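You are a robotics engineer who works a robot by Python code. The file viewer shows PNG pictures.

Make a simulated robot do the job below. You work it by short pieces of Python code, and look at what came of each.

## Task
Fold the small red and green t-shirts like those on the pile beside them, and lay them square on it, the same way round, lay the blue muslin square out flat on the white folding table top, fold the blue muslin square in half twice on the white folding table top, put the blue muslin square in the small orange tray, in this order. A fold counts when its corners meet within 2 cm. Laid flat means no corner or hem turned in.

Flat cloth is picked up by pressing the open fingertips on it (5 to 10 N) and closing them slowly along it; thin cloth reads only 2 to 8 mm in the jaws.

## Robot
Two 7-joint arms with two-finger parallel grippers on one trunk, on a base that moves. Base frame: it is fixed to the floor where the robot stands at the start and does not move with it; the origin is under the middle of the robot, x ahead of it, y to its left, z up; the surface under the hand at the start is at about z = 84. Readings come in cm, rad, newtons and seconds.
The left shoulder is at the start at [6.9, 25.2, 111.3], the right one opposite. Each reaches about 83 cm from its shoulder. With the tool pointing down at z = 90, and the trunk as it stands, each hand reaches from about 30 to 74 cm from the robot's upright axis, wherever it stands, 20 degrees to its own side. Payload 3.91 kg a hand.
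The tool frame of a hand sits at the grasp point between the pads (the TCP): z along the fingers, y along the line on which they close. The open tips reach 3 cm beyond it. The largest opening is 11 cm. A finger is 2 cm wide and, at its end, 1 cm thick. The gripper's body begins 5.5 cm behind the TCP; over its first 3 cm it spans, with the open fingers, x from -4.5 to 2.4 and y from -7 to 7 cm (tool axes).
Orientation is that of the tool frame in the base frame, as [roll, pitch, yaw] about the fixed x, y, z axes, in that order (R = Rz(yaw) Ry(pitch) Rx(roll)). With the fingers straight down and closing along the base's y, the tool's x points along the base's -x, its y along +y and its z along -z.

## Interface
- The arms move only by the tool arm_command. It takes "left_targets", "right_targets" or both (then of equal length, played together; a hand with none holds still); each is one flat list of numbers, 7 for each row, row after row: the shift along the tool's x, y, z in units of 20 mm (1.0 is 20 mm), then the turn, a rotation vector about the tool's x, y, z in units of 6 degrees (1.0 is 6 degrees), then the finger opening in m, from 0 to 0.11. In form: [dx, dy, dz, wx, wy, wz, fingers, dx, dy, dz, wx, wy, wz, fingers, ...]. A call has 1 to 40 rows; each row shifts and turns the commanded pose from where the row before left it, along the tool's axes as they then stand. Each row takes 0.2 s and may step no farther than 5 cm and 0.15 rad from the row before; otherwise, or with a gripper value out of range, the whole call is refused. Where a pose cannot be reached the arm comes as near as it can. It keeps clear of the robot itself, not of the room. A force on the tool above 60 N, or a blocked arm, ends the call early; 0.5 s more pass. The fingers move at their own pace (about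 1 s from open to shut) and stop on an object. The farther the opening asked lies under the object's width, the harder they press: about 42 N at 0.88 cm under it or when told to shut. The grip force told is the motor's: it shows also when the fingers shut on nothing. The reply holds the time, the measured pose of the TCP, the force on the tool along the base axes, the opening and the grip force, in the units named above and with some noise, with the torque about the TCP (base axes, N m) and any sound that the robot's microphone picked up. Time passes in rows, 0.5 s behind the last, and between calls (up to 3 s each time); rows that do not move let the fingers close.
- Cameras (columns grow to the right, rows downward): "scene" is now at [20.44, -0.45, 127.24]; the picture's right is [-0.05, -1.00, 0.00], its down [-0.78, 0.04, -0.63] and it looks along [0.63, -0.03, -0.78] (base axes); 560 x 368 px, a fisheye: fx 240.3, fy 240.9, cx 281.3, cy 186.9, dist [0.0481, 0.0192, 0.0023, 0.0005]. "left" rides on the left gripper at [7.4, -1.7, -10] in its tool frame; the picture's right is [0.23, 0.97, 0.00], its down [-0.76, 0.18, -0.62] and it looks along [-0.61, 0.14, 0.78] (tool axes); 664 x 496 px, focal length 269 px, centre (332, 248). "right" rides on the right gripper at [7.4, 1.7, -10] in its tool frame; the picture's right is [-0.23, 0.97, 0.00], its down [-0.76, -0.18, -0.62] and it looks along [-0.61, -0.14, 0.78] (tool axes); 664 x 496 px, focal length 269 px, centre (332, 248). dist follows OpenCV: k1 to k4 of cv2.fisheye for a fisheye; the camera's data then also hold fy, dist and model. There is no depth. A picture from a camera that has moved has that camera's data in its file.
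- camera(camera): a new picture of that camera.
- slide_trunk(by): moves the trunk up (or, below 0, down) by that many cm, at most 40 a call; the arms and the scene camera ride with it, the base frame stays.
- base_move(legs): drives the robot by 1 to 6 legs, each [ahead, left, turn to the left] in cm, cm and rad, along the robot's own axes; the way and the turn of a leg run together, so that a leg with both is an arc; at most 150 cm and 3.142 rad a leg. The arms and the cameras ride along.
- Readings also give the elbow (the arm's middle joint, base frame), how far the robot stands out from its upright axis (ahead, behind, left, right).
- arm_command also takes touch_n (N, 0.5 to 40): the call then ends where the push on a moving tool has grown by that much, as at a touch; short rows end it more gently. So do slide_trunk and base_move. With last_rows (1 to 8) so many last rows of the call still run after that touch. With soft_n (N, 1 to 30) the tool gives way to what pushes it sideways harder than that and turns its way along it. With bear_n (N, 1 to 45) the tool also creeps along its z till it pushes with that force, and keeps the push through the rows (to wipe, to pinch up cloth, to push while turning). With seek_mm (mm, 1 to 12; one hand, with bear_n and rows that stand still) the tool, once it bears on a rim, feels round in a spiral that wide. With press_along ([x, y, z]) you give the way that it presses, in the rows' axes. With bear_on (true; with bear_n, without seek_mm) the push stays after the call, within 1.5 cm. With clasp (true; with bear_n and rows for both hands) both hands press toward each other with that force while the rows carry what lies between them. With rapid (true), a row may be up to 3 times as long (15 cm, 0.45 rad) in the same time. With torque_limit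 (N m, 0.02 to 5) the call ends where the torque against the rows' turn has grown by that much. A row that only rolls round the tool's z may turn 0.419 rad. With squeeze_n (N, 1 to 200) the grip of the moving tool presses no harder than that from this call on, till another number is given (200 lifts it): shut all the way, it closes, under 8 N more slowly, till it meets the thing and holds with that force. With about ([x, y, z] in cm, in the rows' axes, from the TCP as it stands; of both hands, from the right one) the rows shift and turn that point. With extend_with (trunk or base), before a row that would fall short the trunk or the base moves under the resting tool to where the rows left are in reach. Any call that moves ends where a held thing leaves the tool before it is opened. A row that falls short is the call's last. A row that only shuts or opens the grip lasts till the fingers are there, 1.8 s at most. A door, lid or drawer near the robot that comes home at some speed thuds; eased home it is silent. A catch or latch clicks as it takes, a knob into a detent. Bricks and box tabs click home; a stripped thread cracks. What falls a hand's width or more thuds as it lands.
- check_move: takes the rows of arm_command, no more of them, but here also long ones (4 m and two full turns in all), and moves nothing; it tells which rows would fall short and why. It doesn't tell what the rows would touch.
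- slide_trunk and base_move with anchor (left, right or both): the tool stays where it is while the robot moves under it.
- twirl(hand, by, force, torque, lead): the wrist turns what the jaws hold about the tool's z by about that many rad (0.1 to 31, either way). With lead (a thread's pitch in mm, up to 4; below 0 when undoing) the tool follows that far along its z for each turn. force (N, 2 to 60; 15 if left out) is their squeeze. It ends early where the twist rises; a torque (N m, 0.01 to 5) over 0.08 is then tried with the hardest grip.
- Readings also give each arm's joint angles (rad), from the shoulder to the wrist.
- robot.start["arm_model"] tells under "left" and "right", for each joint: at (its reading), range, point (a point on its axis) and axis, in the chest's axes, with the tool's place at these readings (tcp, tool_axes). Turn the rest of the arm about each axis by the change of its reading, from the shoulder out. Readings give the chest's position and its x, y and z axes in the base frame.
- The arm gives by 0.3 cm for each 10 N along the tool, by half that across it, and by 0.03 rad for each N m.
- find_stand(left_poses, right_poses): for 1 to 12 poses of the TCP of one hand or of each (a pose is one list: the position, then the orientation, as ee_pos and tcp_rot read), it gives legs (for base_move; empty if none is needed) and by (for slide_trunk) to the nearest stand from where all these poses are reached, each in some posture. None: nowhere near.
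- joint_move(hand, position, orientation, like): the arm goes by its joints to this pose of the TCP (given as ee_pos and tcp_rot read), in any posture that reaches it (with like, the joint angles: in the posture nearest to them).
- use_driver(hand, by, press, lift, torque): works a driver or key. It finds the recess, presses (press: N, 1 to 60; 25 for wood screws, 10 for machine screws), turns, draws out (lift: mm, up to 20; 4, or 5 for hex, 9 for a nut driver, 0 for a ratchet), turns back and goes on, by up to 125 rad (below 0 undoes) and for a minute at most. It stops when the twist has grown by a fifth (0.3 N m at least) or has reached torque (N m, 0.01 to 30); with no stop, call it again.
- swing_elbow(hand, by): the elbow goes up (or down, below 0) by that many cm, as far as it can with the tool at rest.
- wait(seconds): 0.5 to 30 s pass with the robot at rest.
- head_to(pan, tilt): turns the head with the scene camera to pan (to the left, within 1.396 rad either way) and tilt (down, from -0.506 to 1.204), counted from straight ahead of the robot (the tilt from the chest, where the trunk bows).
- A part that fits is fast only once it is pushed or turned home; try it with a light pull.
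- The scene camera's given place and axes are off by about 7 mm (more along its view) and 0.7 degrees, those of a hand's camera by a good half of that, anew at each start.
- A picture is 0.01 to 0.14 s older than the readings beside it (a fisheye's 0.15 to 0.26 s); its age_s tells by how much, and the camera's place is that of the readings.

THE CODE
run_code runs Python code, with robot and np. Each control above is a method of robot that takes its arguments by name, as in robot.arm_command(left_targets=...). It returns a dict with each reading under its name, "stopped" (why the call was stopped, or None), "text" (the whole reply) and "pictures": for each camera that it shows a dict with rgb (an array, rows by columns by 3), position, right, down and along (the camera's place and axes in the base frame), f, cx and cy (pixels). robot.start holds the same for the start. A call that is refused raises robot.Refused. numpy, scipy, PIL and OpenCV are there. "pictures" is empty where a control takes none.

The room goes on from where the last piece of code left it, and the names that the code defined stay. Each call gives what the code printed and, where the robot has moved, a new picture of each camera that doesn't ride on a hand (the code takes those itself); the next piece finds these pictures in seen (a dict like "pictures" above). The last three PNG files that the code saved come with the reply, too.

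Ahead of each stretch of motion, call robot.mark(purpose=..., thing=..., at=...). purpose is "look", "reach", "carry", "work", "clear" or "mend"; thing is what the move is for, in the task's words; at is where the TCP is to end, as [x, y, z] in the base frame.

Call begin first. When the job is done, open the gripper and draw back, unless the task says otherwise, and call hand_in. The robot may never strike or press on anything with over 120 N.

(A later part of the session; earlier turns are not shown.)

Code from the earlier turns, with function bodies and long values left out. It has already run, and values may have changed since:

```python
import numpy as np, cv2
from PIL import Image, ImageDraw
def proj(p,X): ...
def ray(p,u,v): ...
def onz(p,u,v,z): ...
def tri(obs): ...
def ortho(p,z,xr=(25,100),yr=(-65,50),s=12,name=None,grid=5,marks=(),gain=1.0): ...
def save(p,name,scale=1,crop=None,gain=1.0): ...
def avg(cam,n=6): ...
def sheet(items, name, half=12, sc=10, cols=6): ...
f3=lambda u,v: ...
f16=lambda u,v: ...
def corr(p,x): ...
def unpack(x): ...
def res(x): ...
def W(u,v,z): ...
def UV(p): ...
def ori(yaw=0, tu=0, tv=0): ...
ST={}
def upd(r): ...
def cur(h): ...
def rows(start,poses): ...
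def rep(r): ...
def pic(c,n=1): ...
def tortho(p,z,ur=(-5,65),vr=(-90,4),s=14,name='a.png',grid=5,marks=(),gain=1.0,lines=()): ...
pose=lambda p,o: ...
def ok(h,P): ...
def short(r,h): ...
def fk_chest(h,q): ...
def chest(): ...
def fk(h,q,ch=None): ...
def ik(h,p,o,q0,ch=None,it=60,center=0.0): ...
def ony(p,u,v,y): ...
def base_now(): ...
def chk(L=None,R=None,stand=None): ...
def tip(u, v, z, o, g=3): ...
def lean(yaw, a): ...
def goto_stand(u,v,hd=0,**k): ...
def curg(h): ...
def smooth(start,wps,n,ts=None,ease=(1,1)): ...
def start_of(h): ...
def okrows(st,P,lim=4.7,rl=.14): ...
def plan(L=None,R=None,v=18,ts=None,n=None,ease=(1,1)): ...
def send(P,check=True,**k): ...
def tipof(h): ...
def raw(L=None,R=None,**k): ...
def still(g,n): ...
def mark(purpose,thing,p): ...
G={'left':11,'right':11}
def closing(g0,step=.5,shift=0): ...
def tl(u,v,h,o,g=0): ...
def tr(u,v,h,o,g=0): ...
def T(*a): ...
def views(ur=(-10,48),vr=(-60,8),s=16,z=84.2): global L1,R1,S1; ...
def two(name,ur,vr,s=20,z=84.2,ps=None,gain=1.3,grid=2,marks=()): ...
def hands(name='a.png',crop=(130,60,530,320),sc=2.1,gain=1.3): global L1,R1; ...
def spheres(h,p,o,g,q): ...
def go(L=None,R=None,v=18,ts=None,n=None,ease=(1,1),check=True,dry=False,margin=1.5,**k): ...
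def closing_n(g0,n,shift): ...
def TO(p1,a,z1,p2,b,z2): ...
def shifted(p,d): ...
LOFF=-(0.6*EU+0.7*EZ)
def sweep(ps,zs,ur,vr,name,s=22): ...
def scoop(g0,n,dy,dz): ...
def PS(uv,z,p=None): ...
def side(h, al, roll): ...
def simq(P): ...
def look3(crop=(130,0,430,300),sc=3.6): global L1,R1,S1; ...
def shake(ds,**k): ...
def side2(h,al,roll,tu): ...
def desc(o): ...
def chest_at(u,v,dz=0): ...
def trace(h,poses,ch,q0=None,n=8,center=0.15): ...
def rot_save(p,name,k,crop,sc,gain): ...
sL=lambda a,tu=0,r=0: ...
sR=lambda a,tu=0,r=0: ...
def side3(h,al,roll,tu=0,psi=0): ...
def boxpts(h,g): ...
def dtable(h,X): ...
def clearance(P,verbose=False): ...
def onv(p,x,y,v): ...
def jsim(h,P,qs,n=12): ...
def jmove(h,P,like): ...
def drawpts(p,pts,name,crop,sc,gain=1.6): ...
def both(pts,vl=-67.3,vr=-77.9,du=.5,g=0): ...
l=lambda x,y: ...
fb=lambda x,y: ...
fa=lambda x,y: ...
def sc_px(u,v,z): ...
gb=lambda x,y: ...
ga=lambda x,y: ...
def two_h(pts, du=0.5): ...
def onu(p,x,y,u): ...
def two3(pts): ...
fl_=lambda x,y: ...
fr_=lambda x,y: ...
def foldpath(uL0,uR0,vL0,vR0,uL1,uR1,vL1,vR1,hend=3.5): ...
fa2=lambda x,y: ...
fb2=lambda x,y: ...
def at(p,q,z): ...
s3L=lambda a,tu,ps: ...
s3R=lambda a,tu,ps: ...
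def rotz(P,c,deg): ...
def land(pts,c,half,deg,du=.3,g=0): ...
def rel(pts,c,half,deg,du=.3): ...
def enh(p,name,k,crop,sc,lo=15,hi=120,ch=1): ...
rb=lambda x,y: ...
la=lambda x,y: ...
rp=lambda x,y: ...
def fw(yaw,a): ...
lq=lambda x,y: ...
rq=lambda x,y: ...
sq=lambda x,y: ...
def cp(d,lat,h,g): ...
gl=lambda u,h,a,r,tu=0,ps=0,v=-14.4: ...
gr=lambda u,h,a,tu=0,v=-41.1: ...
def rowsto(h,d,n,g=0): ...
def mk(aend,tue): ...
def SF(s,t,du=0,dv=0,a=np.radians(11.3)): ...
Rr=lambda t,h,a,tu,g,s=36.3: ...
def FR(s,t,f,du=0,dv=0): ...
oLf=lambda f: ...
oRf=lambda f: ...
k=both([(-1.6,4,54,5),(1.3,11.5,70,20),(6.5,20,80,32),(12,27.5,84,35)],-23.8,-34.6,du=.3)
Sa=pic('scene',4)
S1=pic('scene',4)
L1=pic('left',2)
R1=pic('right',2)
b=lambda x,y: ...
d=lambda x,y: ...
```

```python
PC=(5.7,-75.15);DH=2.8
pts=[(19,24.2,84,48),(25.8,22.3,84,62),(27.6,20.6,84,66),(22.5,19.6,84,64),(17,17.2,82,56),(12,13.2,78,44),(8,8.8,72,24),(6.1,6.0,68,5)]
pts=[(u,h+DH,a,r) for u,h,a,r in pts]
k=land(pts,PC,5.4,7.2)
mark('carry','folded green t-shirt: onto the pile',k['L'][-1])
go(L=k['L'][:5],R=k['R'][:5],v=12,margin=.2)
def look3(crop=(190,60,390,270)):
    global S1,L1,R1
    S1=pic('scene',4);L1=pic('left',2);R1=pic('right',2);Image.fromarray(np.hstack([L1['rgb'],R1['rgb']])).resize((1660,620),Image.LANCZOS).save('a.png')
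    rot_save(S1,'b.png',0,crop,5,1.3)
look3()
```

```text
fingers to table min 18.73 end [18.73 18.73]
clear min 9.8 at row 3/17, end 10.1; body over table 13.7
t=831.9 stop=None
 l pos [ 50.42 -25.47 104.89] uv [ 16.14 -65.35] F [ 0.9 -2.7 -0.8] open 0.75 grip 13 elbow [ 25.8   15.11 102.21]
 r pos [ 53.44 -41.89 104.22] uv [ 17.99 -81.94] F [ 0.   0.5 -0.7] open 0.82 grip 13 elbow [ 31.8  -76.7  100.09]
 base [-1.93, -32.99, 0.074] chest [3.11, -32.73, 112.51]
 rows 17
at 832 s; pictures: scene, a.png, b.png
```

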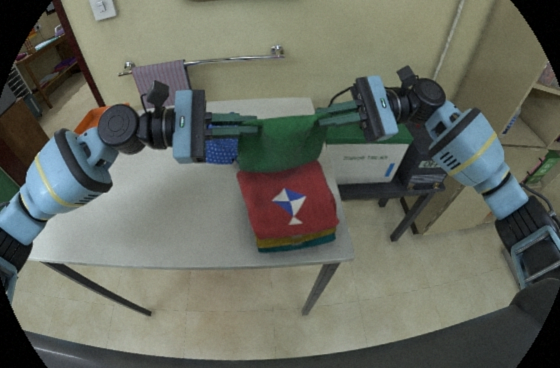

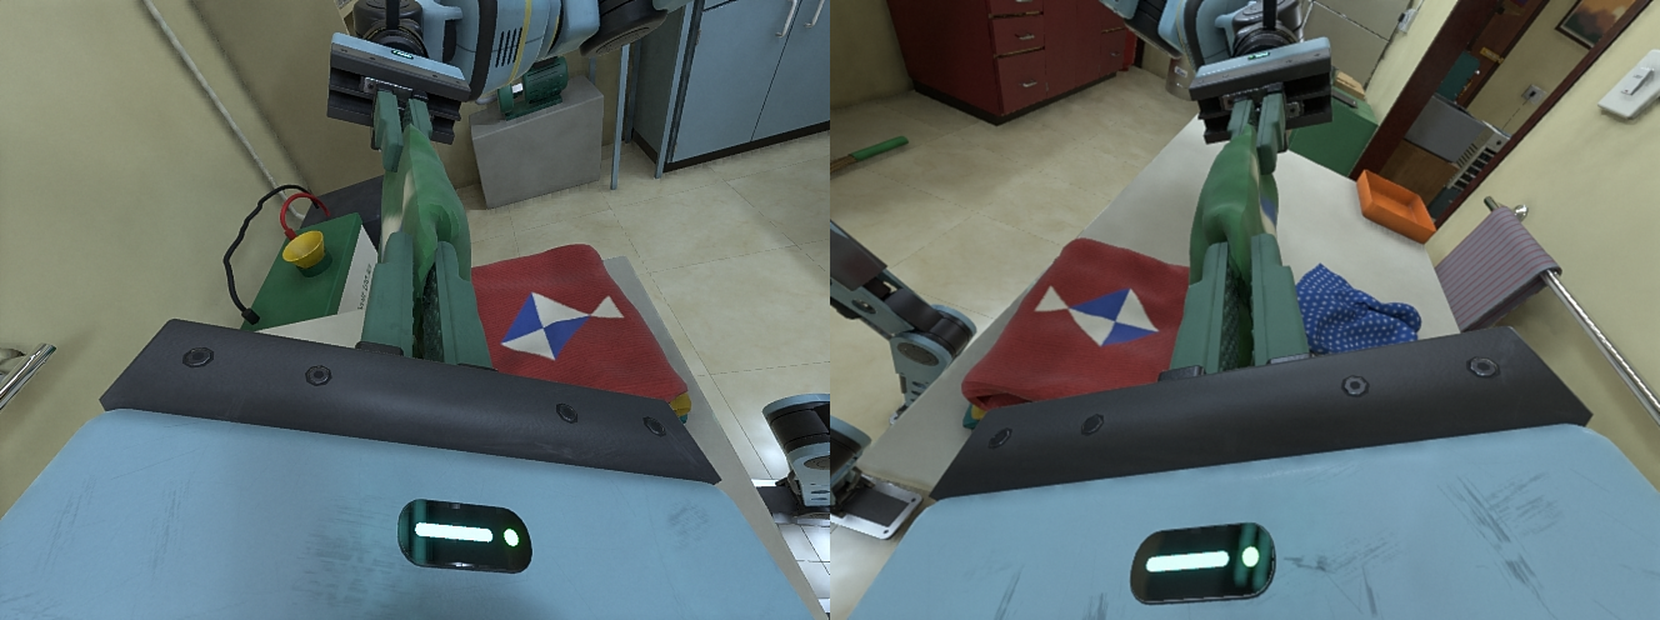

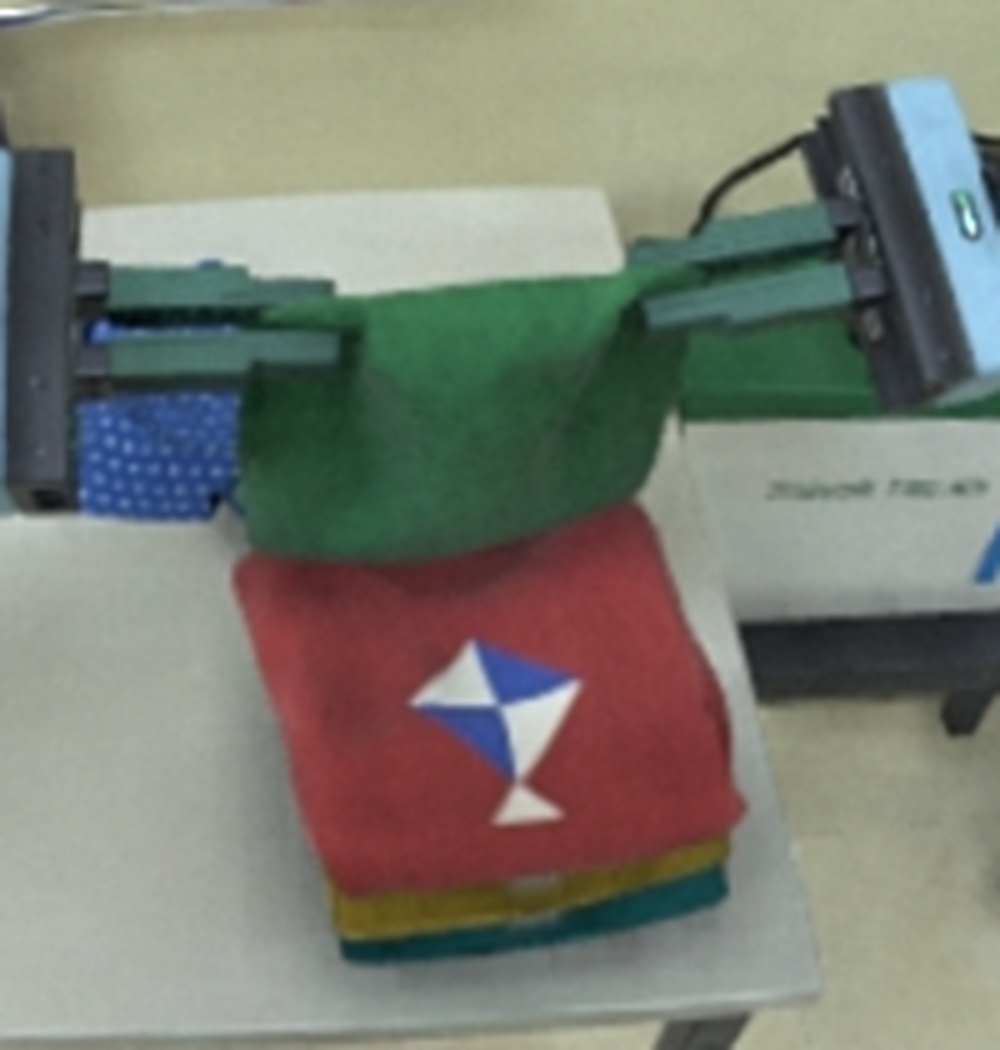

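```python
go(L=k['L'][5:],R=k['R'][5:],v=10,margin=.2)
print(tipof('left'),tipof('right'))
look3((190,100,390,280))
tortho(S1,83.7+8.2,ur=(-2,28),vr=(-90,-60),s=28,name='d.png',grid=2,gain=1.3)
```

```text
fingers to table min 7.90 end [7.9 7.9]
clear min 9.6 at row 12/12, end 9.6; body over table 5.3
t=834.8 stop=None
 l pos [ 39.8  -27.76  94.44] uv [  5.39 -66.88] F [ 1.1 -2.4 -0.7] open 0.75 grip 12 elbow [ 23.29  17.49 102.5 ]
 r pos [ 42.78 -43.95  93.76] uv [  7.21 -83.24] F [-0.3  0.4 -0.3] open 0.82 grip 14 elbow [ 24.   -82.32  96.81]
 base [-1.93, -32.99, 0.074] chest [3.1, -32.73, 112.54]
 rows 12
[  5.74 -69.64  93.32] [  6.86 -80.48  92.64]
at 835 s; pictures: scene, a.png, b.png, d.png
```

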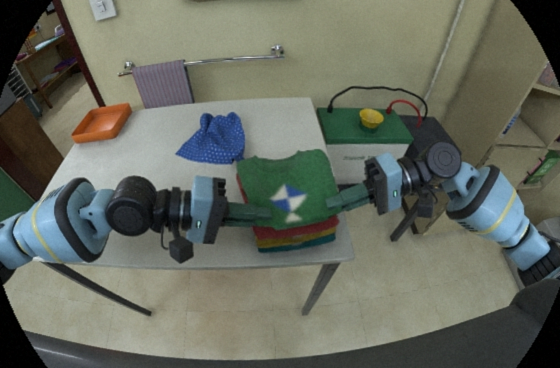

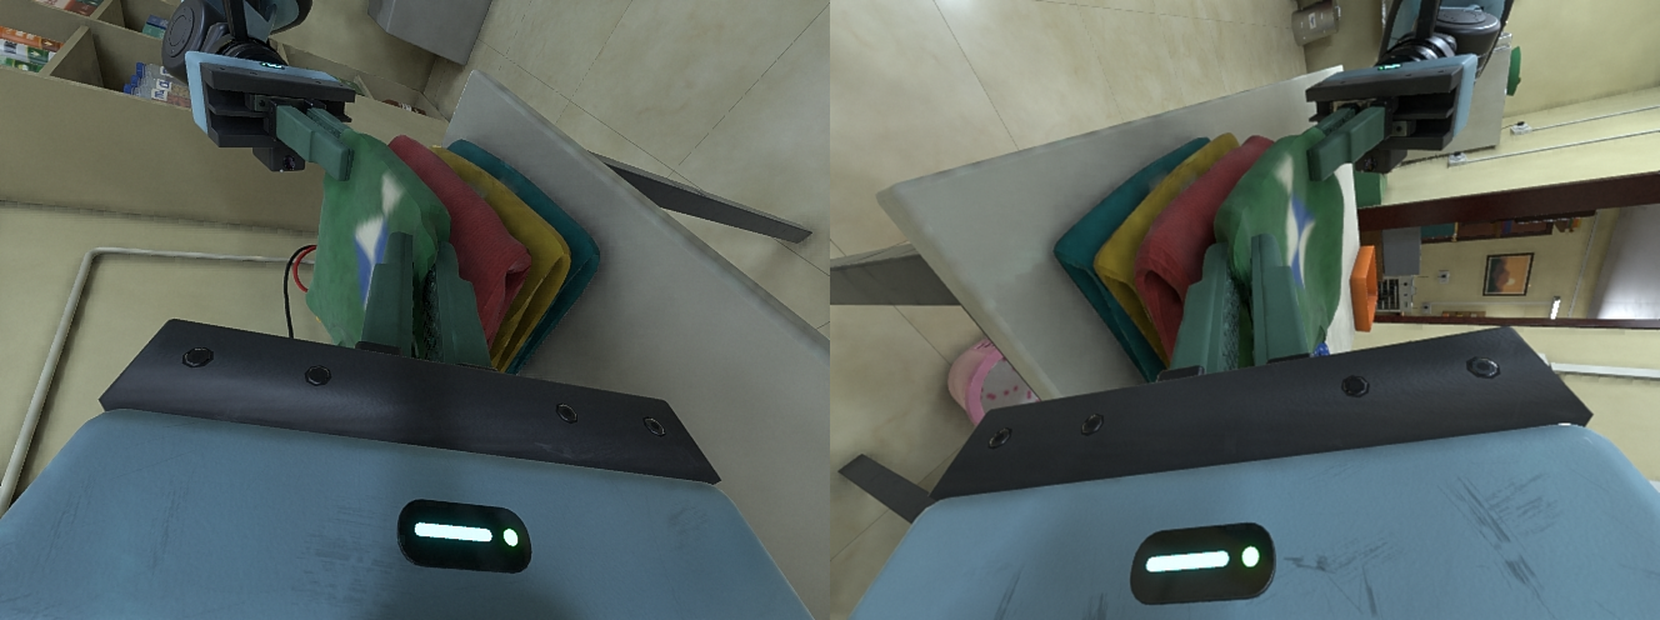

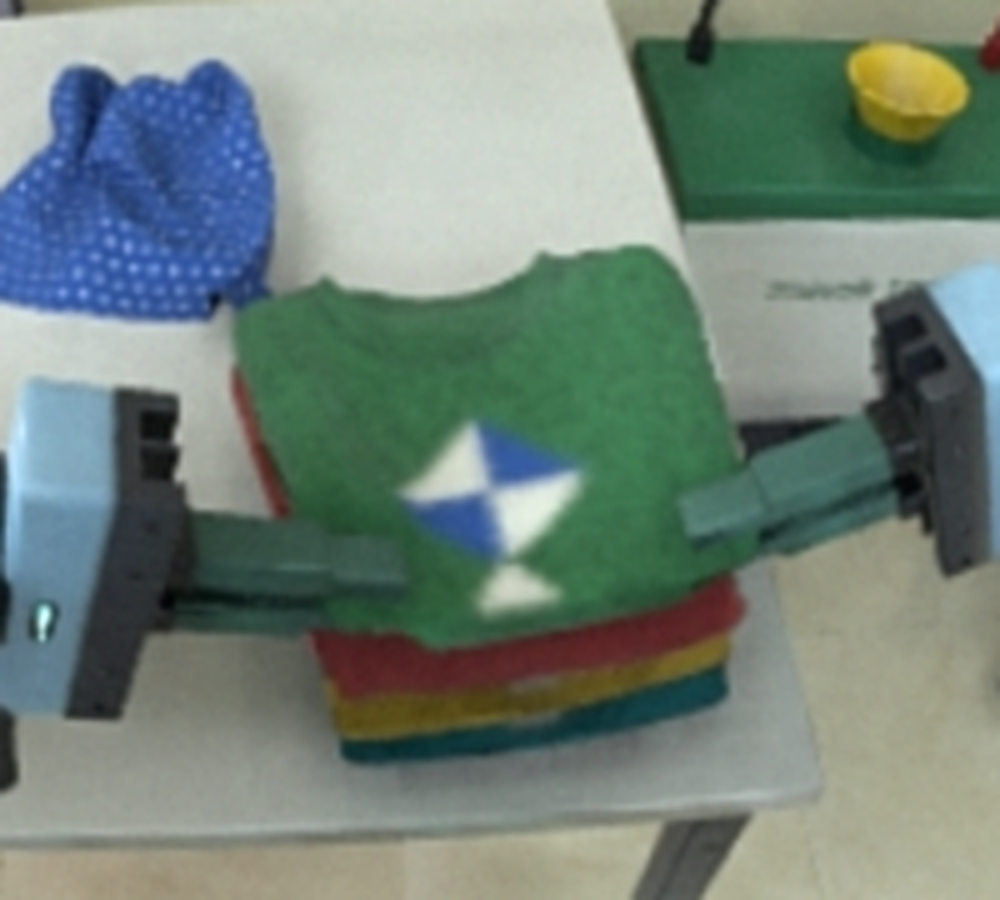

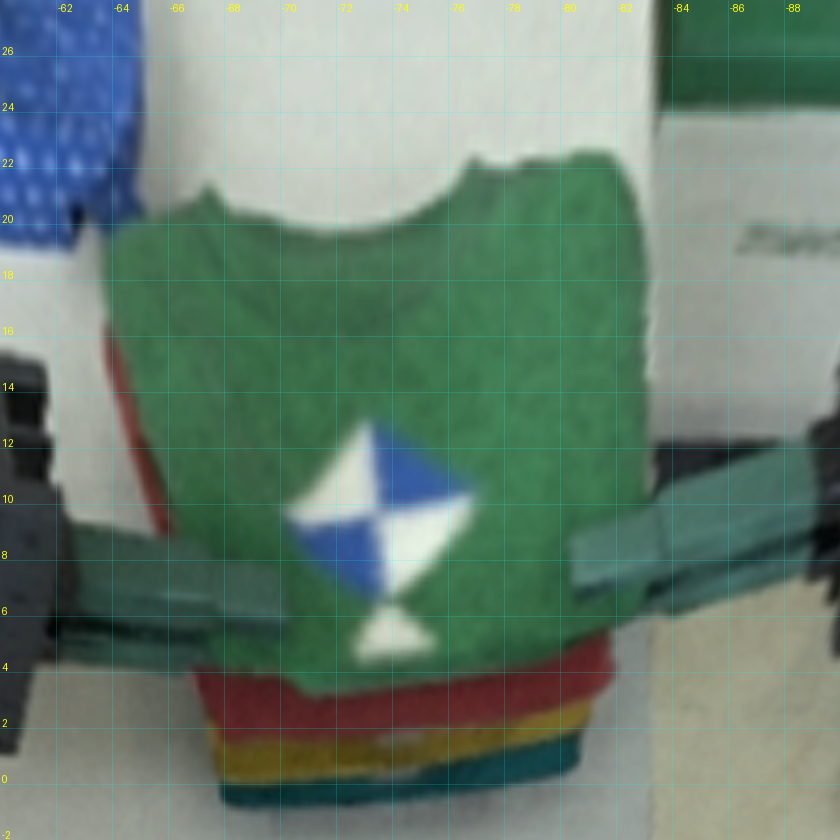

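```python
b=lambda x,y:(190+x/5,100+y/5)
Ls=shifted(L1,LOFF)
print('print c',T((S1,*b(490,492)),(Ls,373/1.25,262/1.25)),T((S1,*b(490,492)),(R1,(1302-830)/1.25,229/1.25)))
print('tail',T((S1,*b(503,562)),(Ls,385/1.25,214/1.25)))
for h in (8,9,10,11): print(h,'R shoulder',at(S1,b(660,250),83.7+h),at(S1,b(700,310),83.7+h),at(Ls,(307/1.25,292/1.25),83.7+h),at(Ls,(322/1.25,180/1.25),83.7+h),'L sh',at(S1,b(237,315),83.7+h),at(R1,((1343-830)/1.25,290/1.25),83.7+h))
enh(L1,'a.png',0,(200,80,500,300),4,lo=15,hi=150);enh(R1,'b.png',0,(160,80,460,300),4,lo=15,hi=150)
```

```text
print c (array([  8.98, -73.51,  92.53]), array([0., 0.])) (array([  8.26, -73.41,  93.34]), array([0.1, 0.1]))
tail (array([  5.79, -73.67,  92.77]), array([0.03, 0.03]))
8 R shoulder [ 22.3 -82.3] [ 18.5 -83.4] [ 28.1 -89.1] [ 14.7 -92.4] L sh [ 19.3 -63.8] [ 21.3 -59.1]
9 R shoulder [ 21.2 -82. ] [ 17.5 -83. ] [ 24.2 -85.4] [ 12.4 -88.3] L sh [ 18.3 -64. ] [ 18.8 -63.2]
10 R shoulder [ 20.1 -81.6] [ 16.5 -82.6] [ 20.3 -81.7] [ 10.2 -84.2] L sh [ 17.3 -64.2] [ 16.3 -67.3]
11 R shoulder [ 19.  -81.3] [ 15.5 -82.2] [ 16.4 -78. ] [  8.  -80.1] L sh [ 16.3 -64.4] [ 13.8 -71.3]
at 835 s; pictures: a.png, b.png
```

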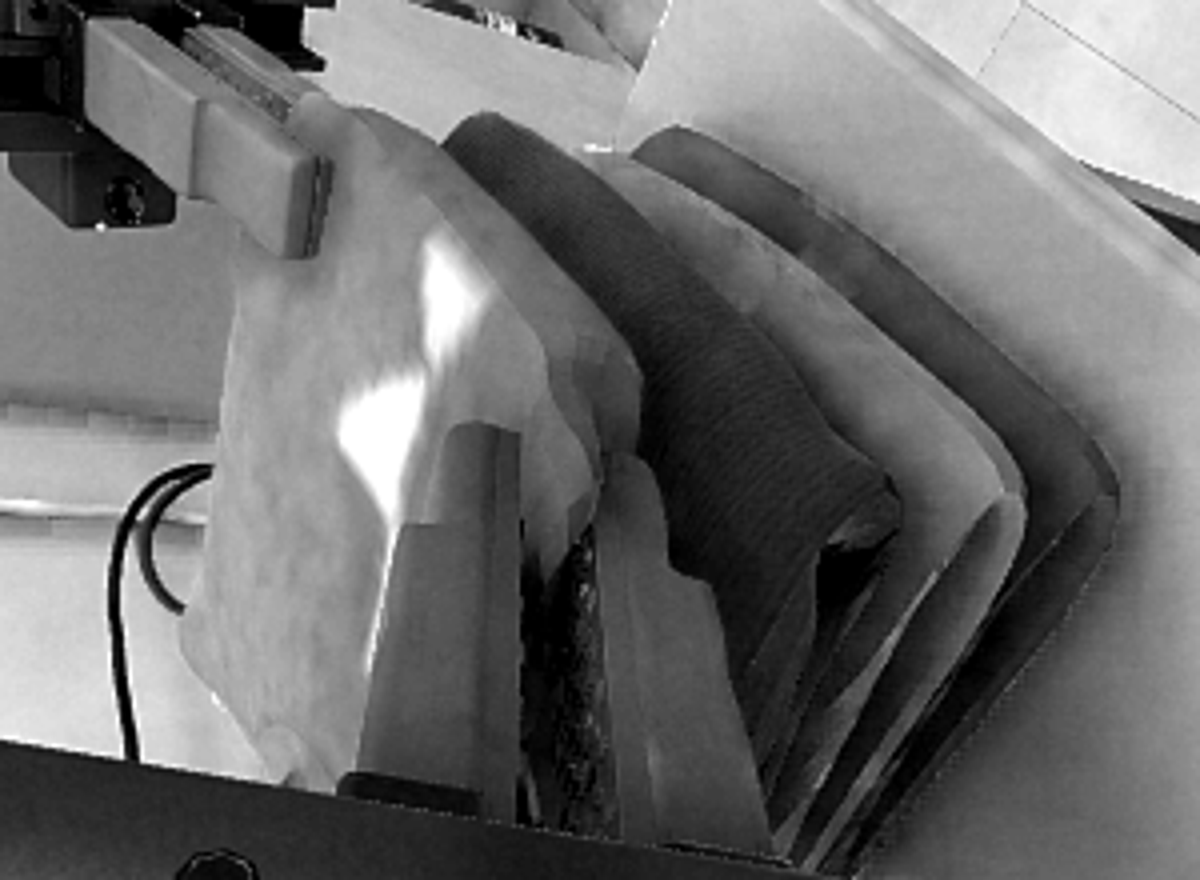

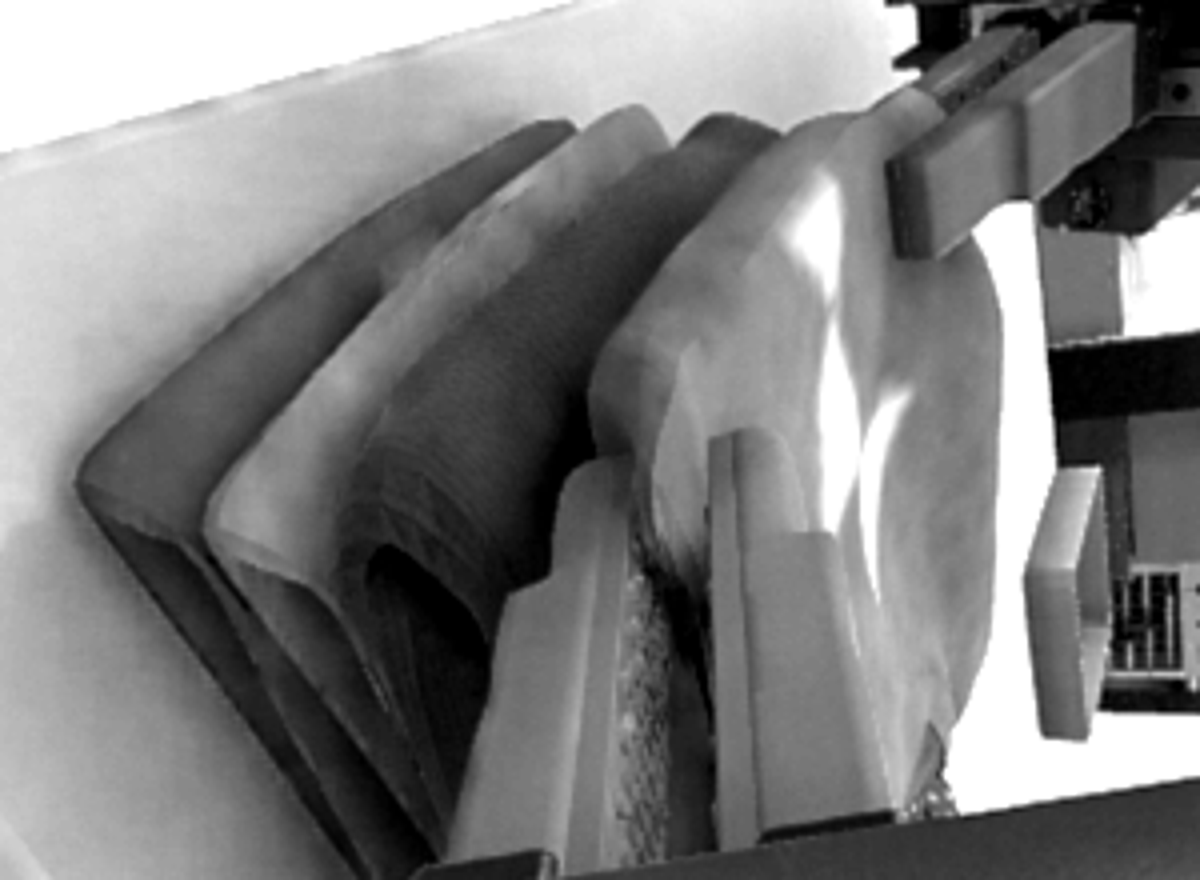

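```python
rp=[(6.1,0,5.5,68,2,0),(6.1,-.55,6.8,68,2,3.6),(4,-.4,6.65,68,0,3.8),(1.5,-.1,6.6,68,0,3.8),(-.5,1.0,7.1,66,0,3.8),(-1.5,5,10,60,0,3.8)]
k=rel([(u,dv,h+2.8,a,r,g) for u,dv,h,a,r,g in rp],PC,5.4,7.2)
go(L=k['L'][:1],R=k['R'][:1],n=2,margin=.2)
mark('clear','folded green t-shirt',k['L'][-1])
go(L=k['L'][1:2],R=k['R'][1:2],n=5,margin=.2)
go(L=k['L'][2:],R=k['R'][2:],n=10,margin=.2)
look3((190,100,390,280))
tortho(S1,83.7+8.6,ur=(-2,28),vr=(-90,-60),s=28,name='d.png',grid=2,gain=1.3)
```

```text
fingers to table min 7.44 end [7.44 7.44]
clear min 9.6 at row 2/2, end 9.6; body over table 5.0
t=835.5 stop=None
 l pos [ 39.77 -27.78  93.89] uv [  5.36 -66.9 ] F [ 1.1 -2.2 -0.7] open 0.75 grip 12 elbow [ 23.32  17.41 102.3 ]
 r pos [ 42.67 -44.    93.18] uv [  7.1  -83.28] F [-0.3  0.4 -0.4] open 0.82 grip 13 elbow [ 23.8 -82.2  96.6]
 base [-1.94, -32.99, 0.074] chest [3.11, -32.73, 112.53]
 rows 2
fingers to table min 7.07 end [7.07 7.07]
clear min 7.1 at row 5/5, end 7.1; body over table 5.1
t=836.9 stop=None
 l pos [ 39.98 -28.36  95.24] uv [  5.52 -67.49] F [ 0.7 -1.  -0.7] open 3.60 grip 0 elbow [ 24.    17.1  102.81]
 r pos [ 42.6  -43.33  94.57] uv [  7.07 -82.61] F [-0.2 -0.9 -0.5] open 3.65 grip 0 elbow [ 24.41 -81.99  96.8 ]
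 base [-1.93, -32.99, 0.074] chest [3.11, -32.73, 112.53]
 rows 5
fingers to table min 6.81 end [10.57 10.62]
clear min 7.1 at row 1/10, end 17.3; body over table 6.2
NOT SENT: left hand would fall short: row 9 (row 9: joint 4 at its end (1 is at the shoulder); short by 0.6 cm and 0.017 rad; the last pose is in reach with the trunk moved by 5.0 cm; with extend_with the robot looks for a place from which the rows are in reach)
Traceback (most recent call last):
  File "code306", line 6, in <module>
    go(L=k['L'][2:],R=k['R'][2:],n=10,margin=.2)
    ~~^^^^^^^^^^^^^^^^^^^^^^^^^^^^^^^^^^^^^^^^^^
Exception: reach
at 837 s; pictures: scene
```

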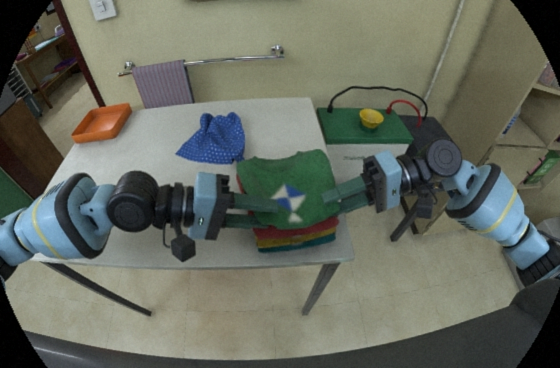

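```python
rp=[(4,-.4,6.65,68,0,3.8),(1.8,-.1,6.6,68,0,3.8),(.2,1.2,6.8,67,0,3.8),(.2,4.5,7.6,63,0,3.8)]
k=rel([(u,dv,h+2.8,a,r,g) for u,dv,h,a,r,g in rp],PC,5.4,7.2)
go(L=k['L'],R=k['R'],n=9,margin=.2)
look3((190,100,390,280))
tortho(S1,83.7+8.6,ur=(-2,28),vr=(-90,-60),s=28,name='d.png',grid=2,gain=1.3)
```

```text
fingers to table min 6.81 end [7.92 8.03]
clear min 7.1 at row 1/9, end 16.6; body over table 6.2
t=839.2 stop=None
 l pos [ 33.02 -24.69  96.22] uv [ -1.16 -63.34] F [ 0.7 -1.1 -0.8] open 3.60 grip 0 elbow [ 19.19  20.99 104.9 ]
 r pos [ 37.71 -49.45  95.54] uv [  1.76 -88.37] F [-0.2 -0.7 -0.5] open 3.65 grip 0 elbow [ 18.69 -87.32 101.61]
 base [-1.93, -32.99, 0.074] chest [3.09, -32.74, 112.56]
 rows 9
at 839 s; pictures: scene, a.png, b.png, d.png
```

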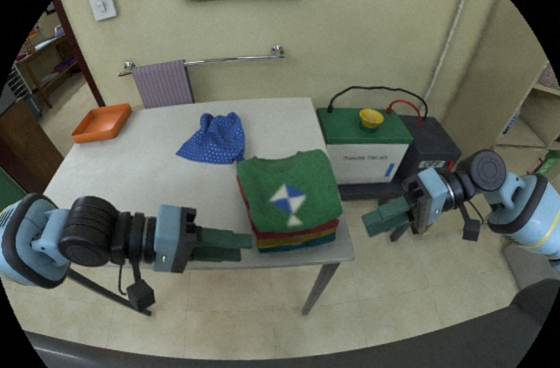

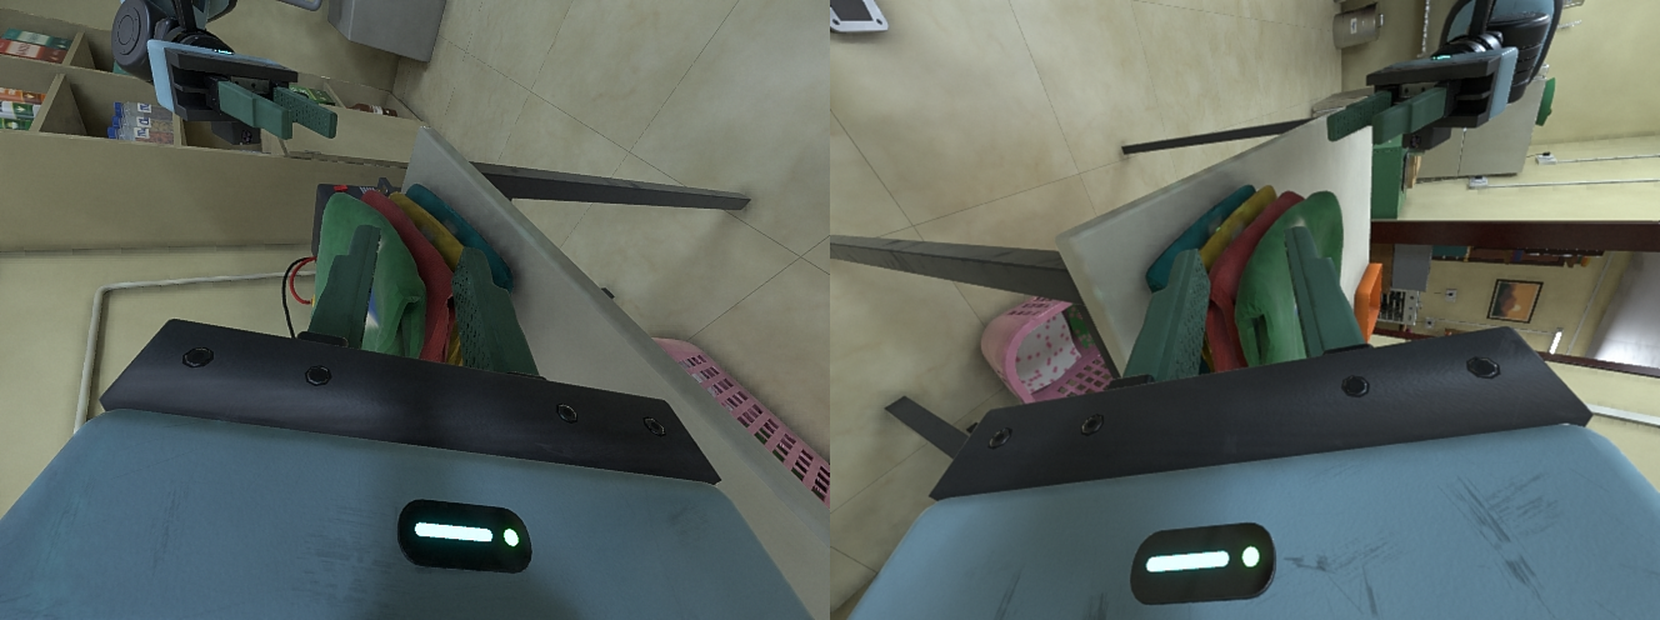

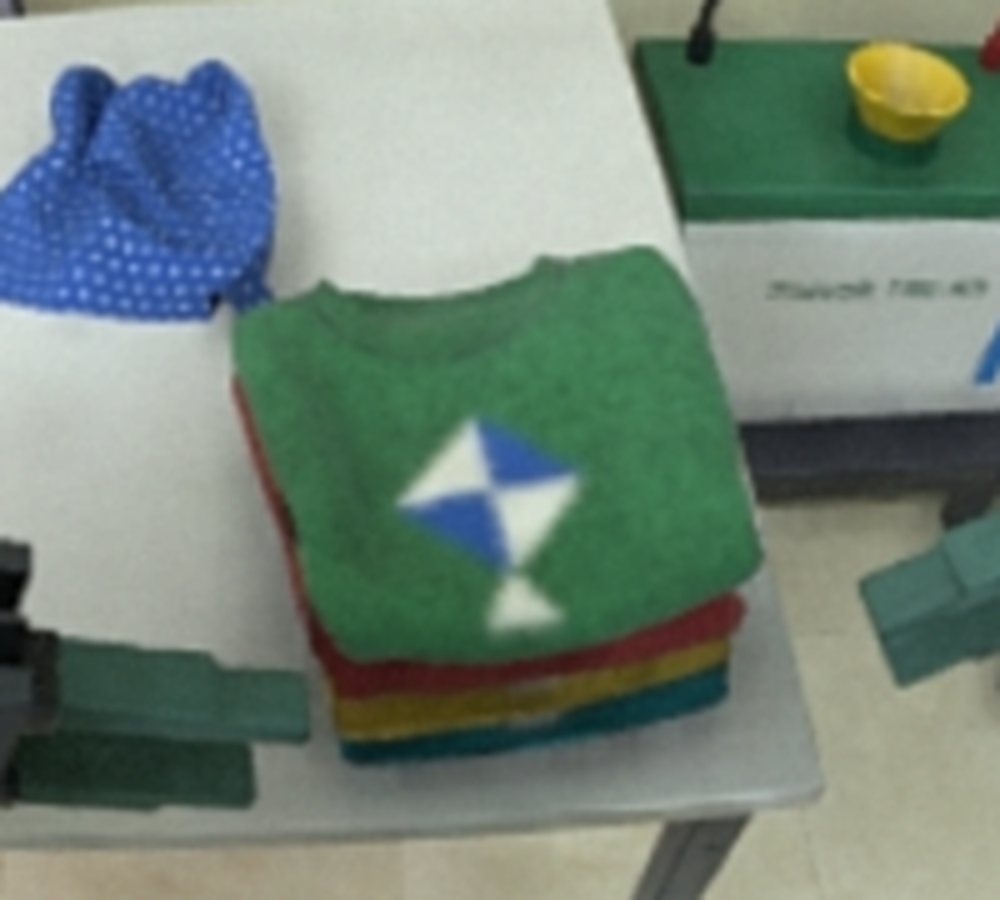

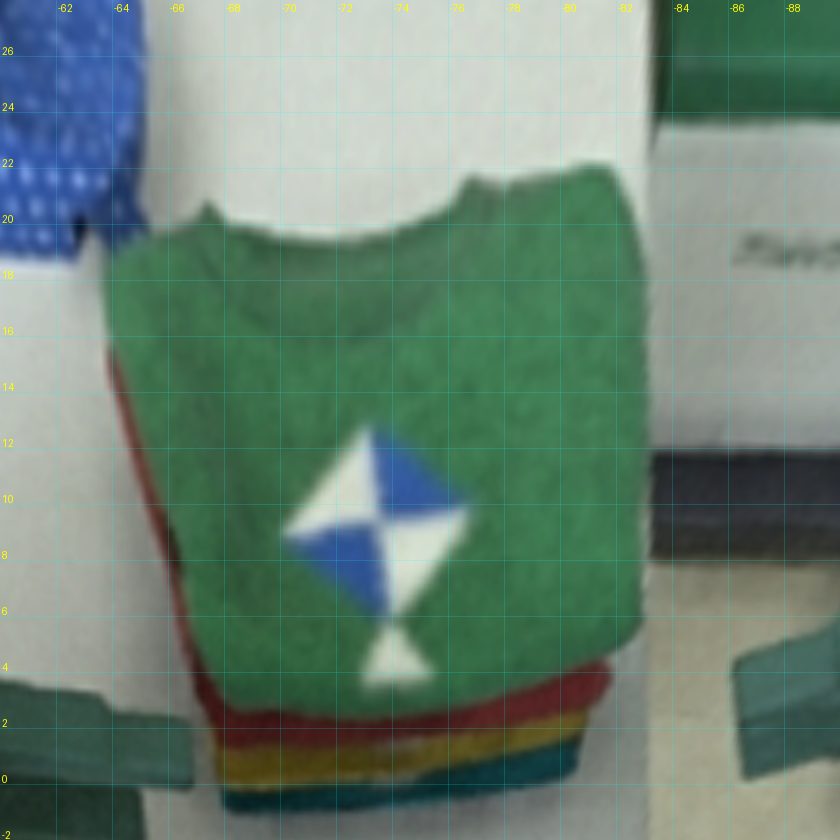

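```python
d=lambda x,y:(390+x/8,135+y/8)
print('teal far L',[at(Sa,d(137,345),83.7+h) for h in (.3,.8,1.3)],'mid',[at(Sa,d(270,560),83.7+h) for h in (.3,.8)],'near',at(Sa,d(400,770),84.3))
print('yellow far L',[at(Sa,d(140,300),83.7+h) for h in (2,2.5,3)])
print('red far L',[at(Sa,d(135,245),83.7+h) for h in (4,4.5,5,5.5)])
b=lambda x,y:(190+x/5,100+y/5)
print('red far L now',[at(S1,b(233,380),83.7+h) for h in (4,5,6)])
print('green far L',[at(S1,b(236,320),83.7+h) for h in (6,7,8,9)])
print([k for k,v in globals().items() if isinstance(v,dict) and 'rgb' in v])
print(robot.start['pictures'].keys())
P0=robot.start['pictures']['scene']
tortho(P0,83.7+3.5,ur=(-4,30),vr=(-92,-58),s=26,name='a.png',grid=2,gain=1.5)
```

```text
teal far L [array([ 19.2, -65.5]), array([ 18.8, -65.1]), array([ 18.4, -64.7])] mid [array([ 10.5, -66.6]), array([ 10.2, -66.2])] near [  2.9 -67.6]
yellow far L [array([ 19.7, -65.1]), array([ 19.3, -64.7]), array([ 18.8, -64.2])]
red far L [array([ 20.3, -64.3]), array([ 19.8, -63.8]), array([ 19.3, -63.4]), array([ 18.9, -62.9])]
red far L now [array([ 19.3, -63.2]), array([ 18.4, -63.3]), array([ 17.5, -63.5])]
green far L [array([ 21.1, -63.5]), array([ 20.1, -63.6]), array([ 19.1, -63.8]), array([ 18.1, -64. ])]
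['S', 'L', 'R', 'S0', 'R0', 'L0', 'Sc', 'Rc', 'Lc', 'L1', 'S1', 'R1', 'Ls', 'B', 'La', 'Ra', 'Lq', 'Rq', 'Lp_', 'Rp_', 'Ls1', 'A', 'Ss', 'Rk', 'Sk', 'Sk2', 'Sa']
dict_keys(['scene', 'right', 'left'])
at 839 s; pictures: a.png
```

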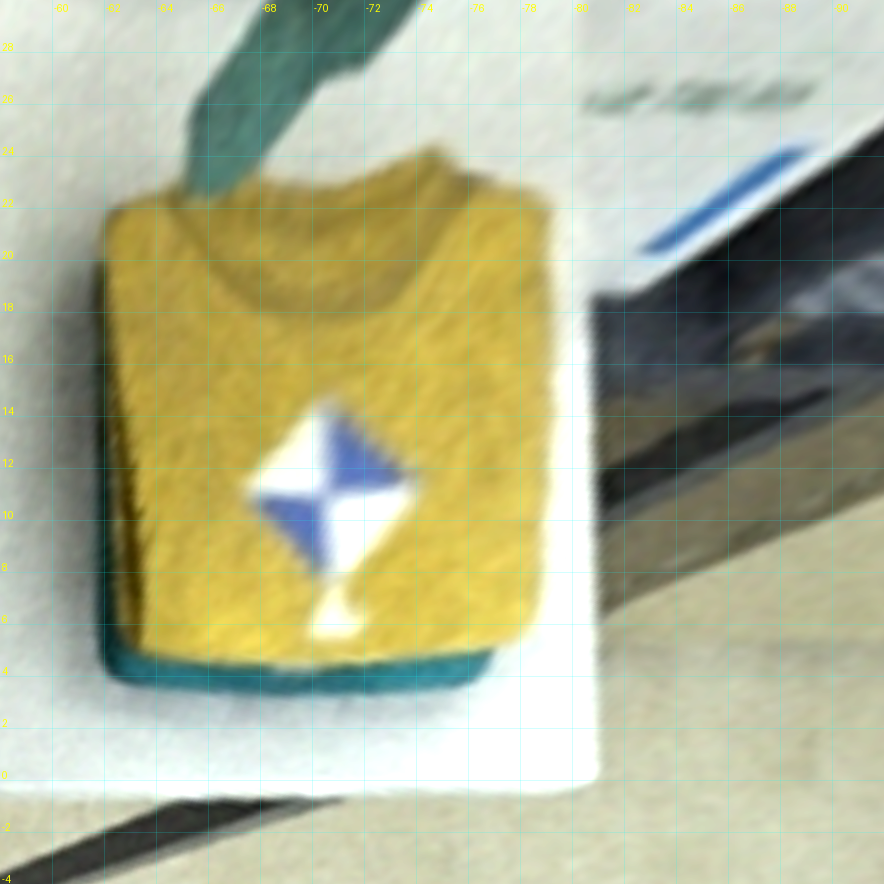

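```python
print(UV(P0['position']),P0['position'][2],UV(S1['position']),S1['position'][2])
for nm,p in (('start',P0),('Sa',Sa),('now',S1)):
    tortho(p,83.7+.5,ur=(-4,26),vr=(-90,-60),s=18,name='t_%s.jpg'%nm,grid=2,gain=1.4)
Image.fromarray(np.hstack([np.array(Image.open('t_%s.jpg'%n)) for n in ('start','Sa','now')])).save('a.png')
```

```text
[-11.99 -38.27] 127.24 [-16.38 -70.09] 127.34415405265757
at 839 s; pictures: a.png
```

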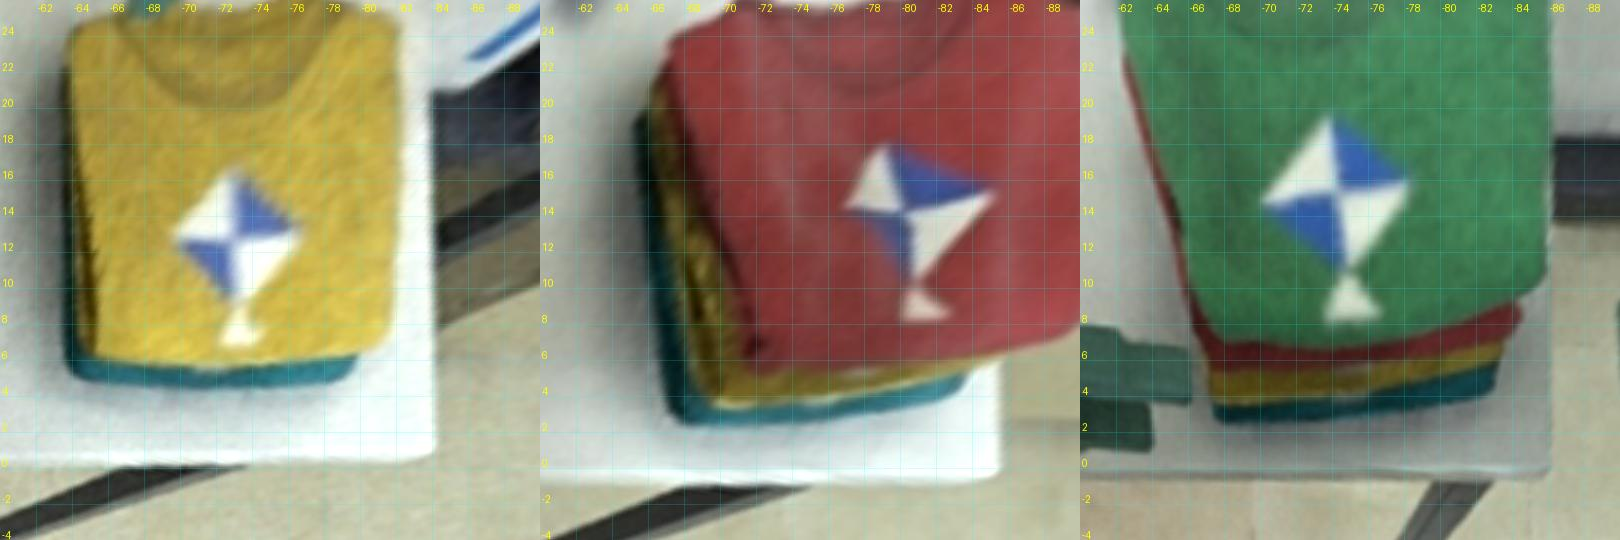

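```python
S1=pic('scene',8);Sb=S1
rot_save(S1,'a.png',0,(165,100,265,180),12,1.4)
rot_save(Sa,'b.png',0,(310,98,410,178),12,1.4)
tortho(S1,84.3,ur=(20,56),vr=(-72,-38),s=26,name='d.png',grid=2,gain=1.4)
```

```text
at 839 s; pictures: a.png, b.png, d.png
```

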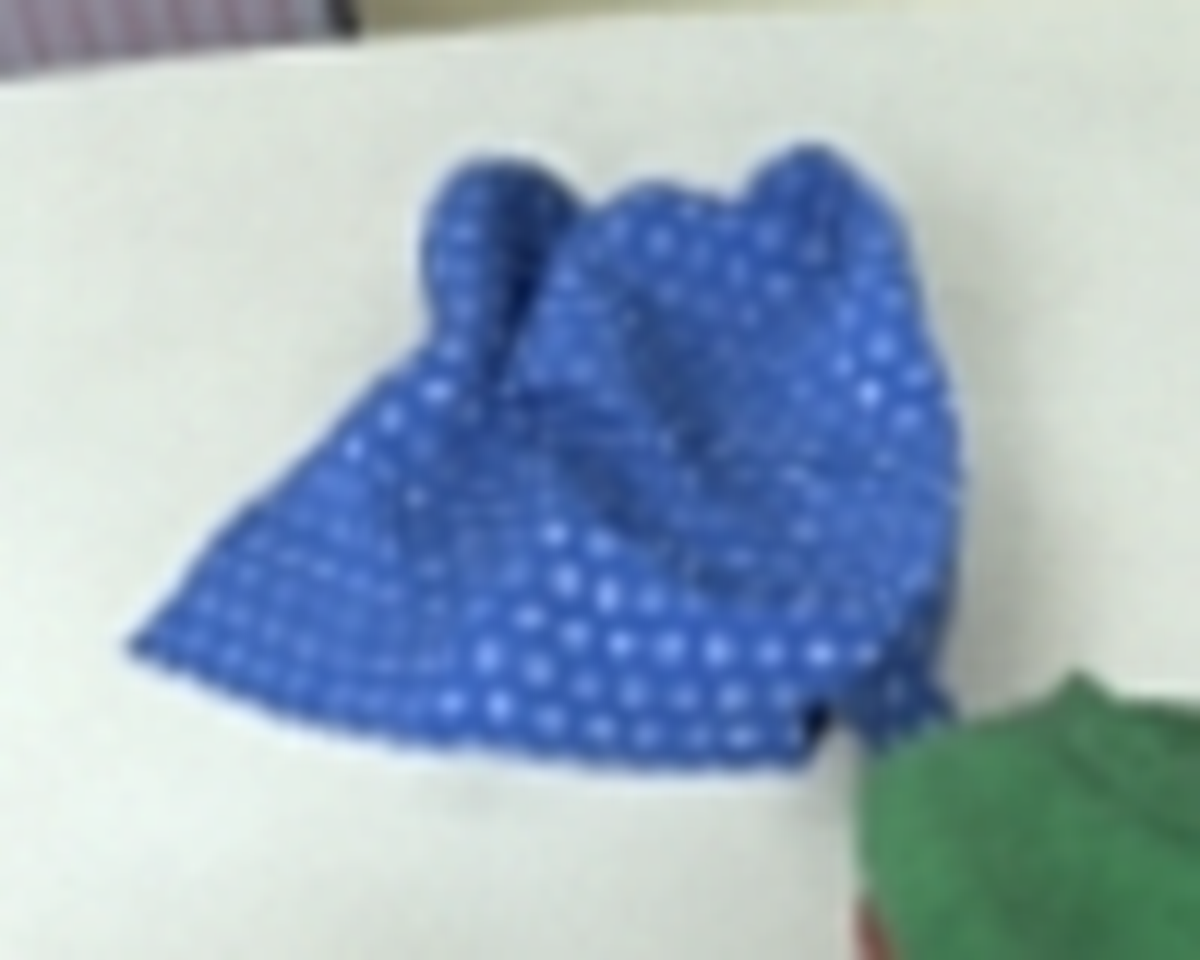

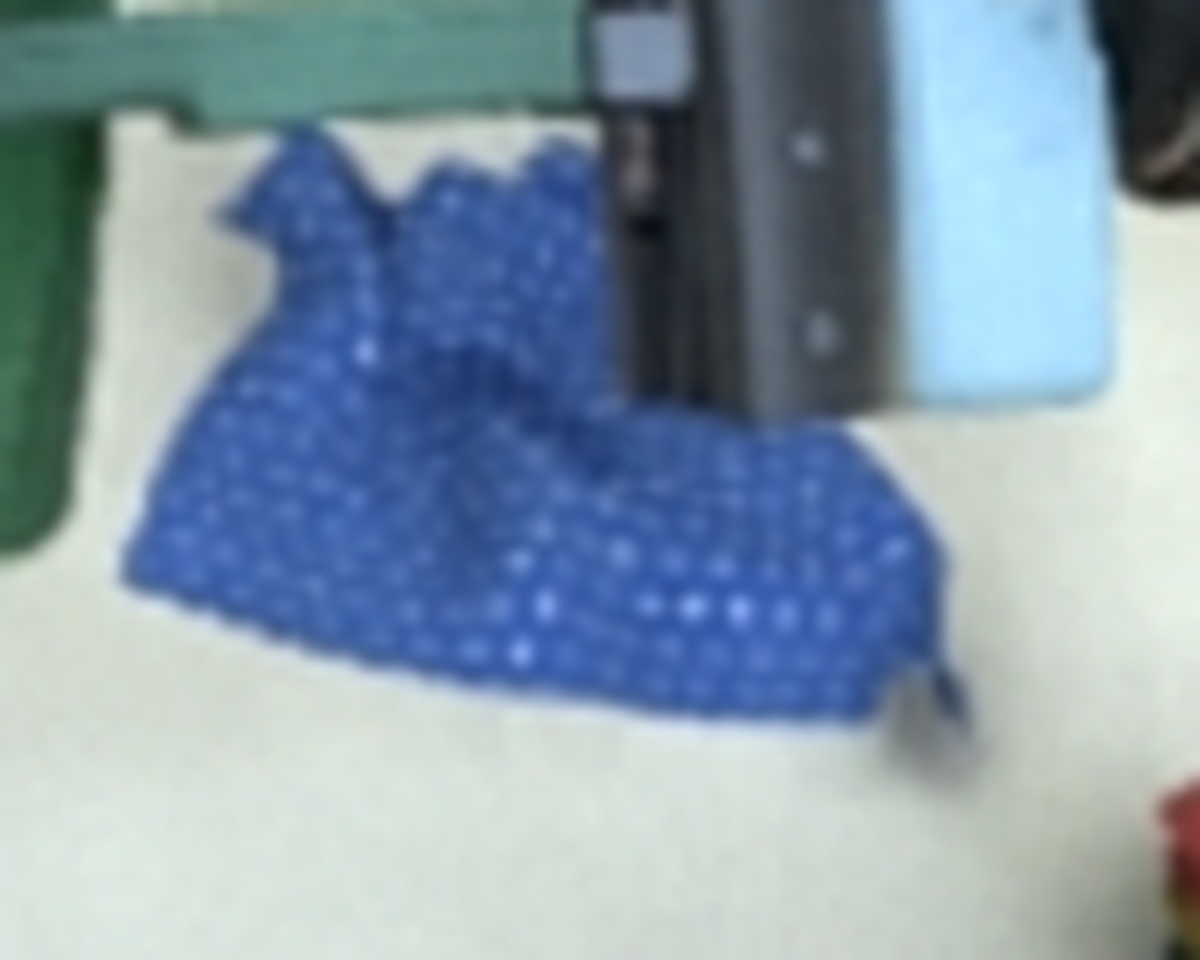

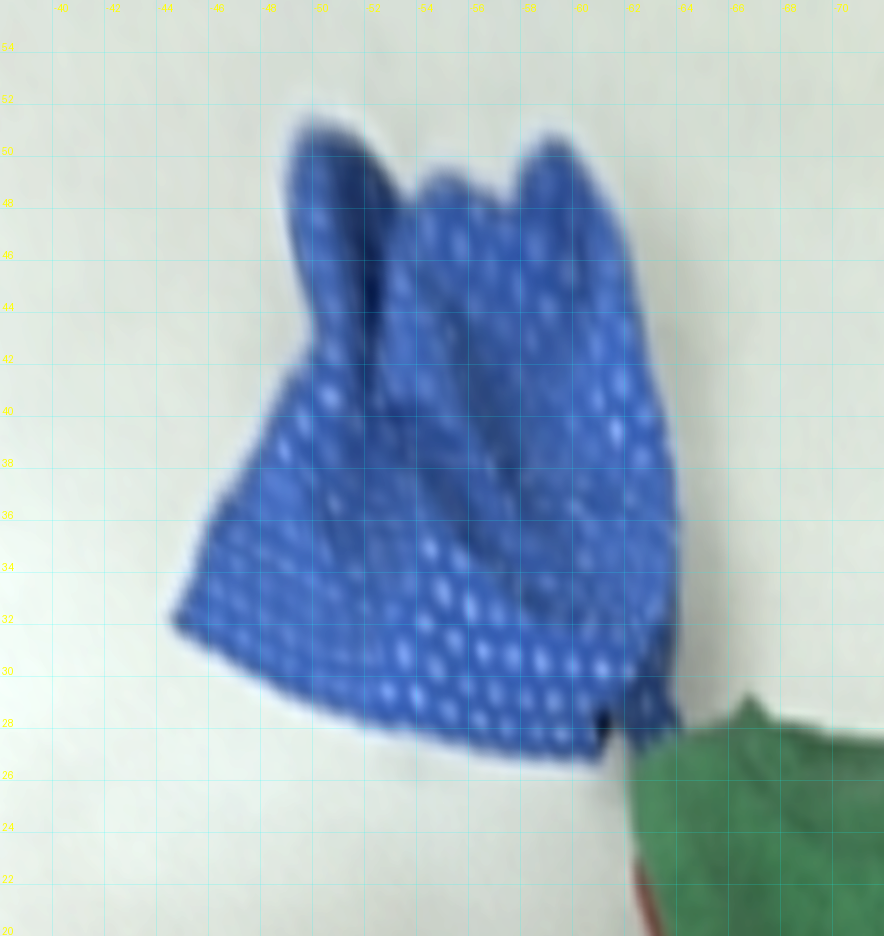

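```python
oA=lambda h,a,r,tu=0:side3(h,a,r,tu,7 if h=='left' else -7)
Lp=[tl(3,-62.5,12.5,oA('left',50,-25),2.5),tl(10,-60.5,13,oA('left',32,-90),1),tl(16,-60,11,oA('left',20,-150),0),tl(18,-60.2,8,oA('left',14,-178),0)]
Rp=[tr(5.5,-87.5,12.5,oA('right',50,-25),2.5),tr(12,-87.5,13,oA('right',32,-90),1),tr(18,-86.5,11,oA('right',20,-150),0),tr(19.8,-86,8,oA('right',14,-178),0)]
mark('reach','pile: square up the shoulders of the red and green t-shirts',tl(18,-63,4,oA('left',14,-178),0))
go(L=Lp,R=Rp,v=16,margin=1,dry=True)
```

```text
fingers to table min 7.85 end [7.85 7.97]
clear min 15.9 at row 25/25, end 15.9; body over table 8.6
  every row is in reach
at 839 s; pictures: scene
```

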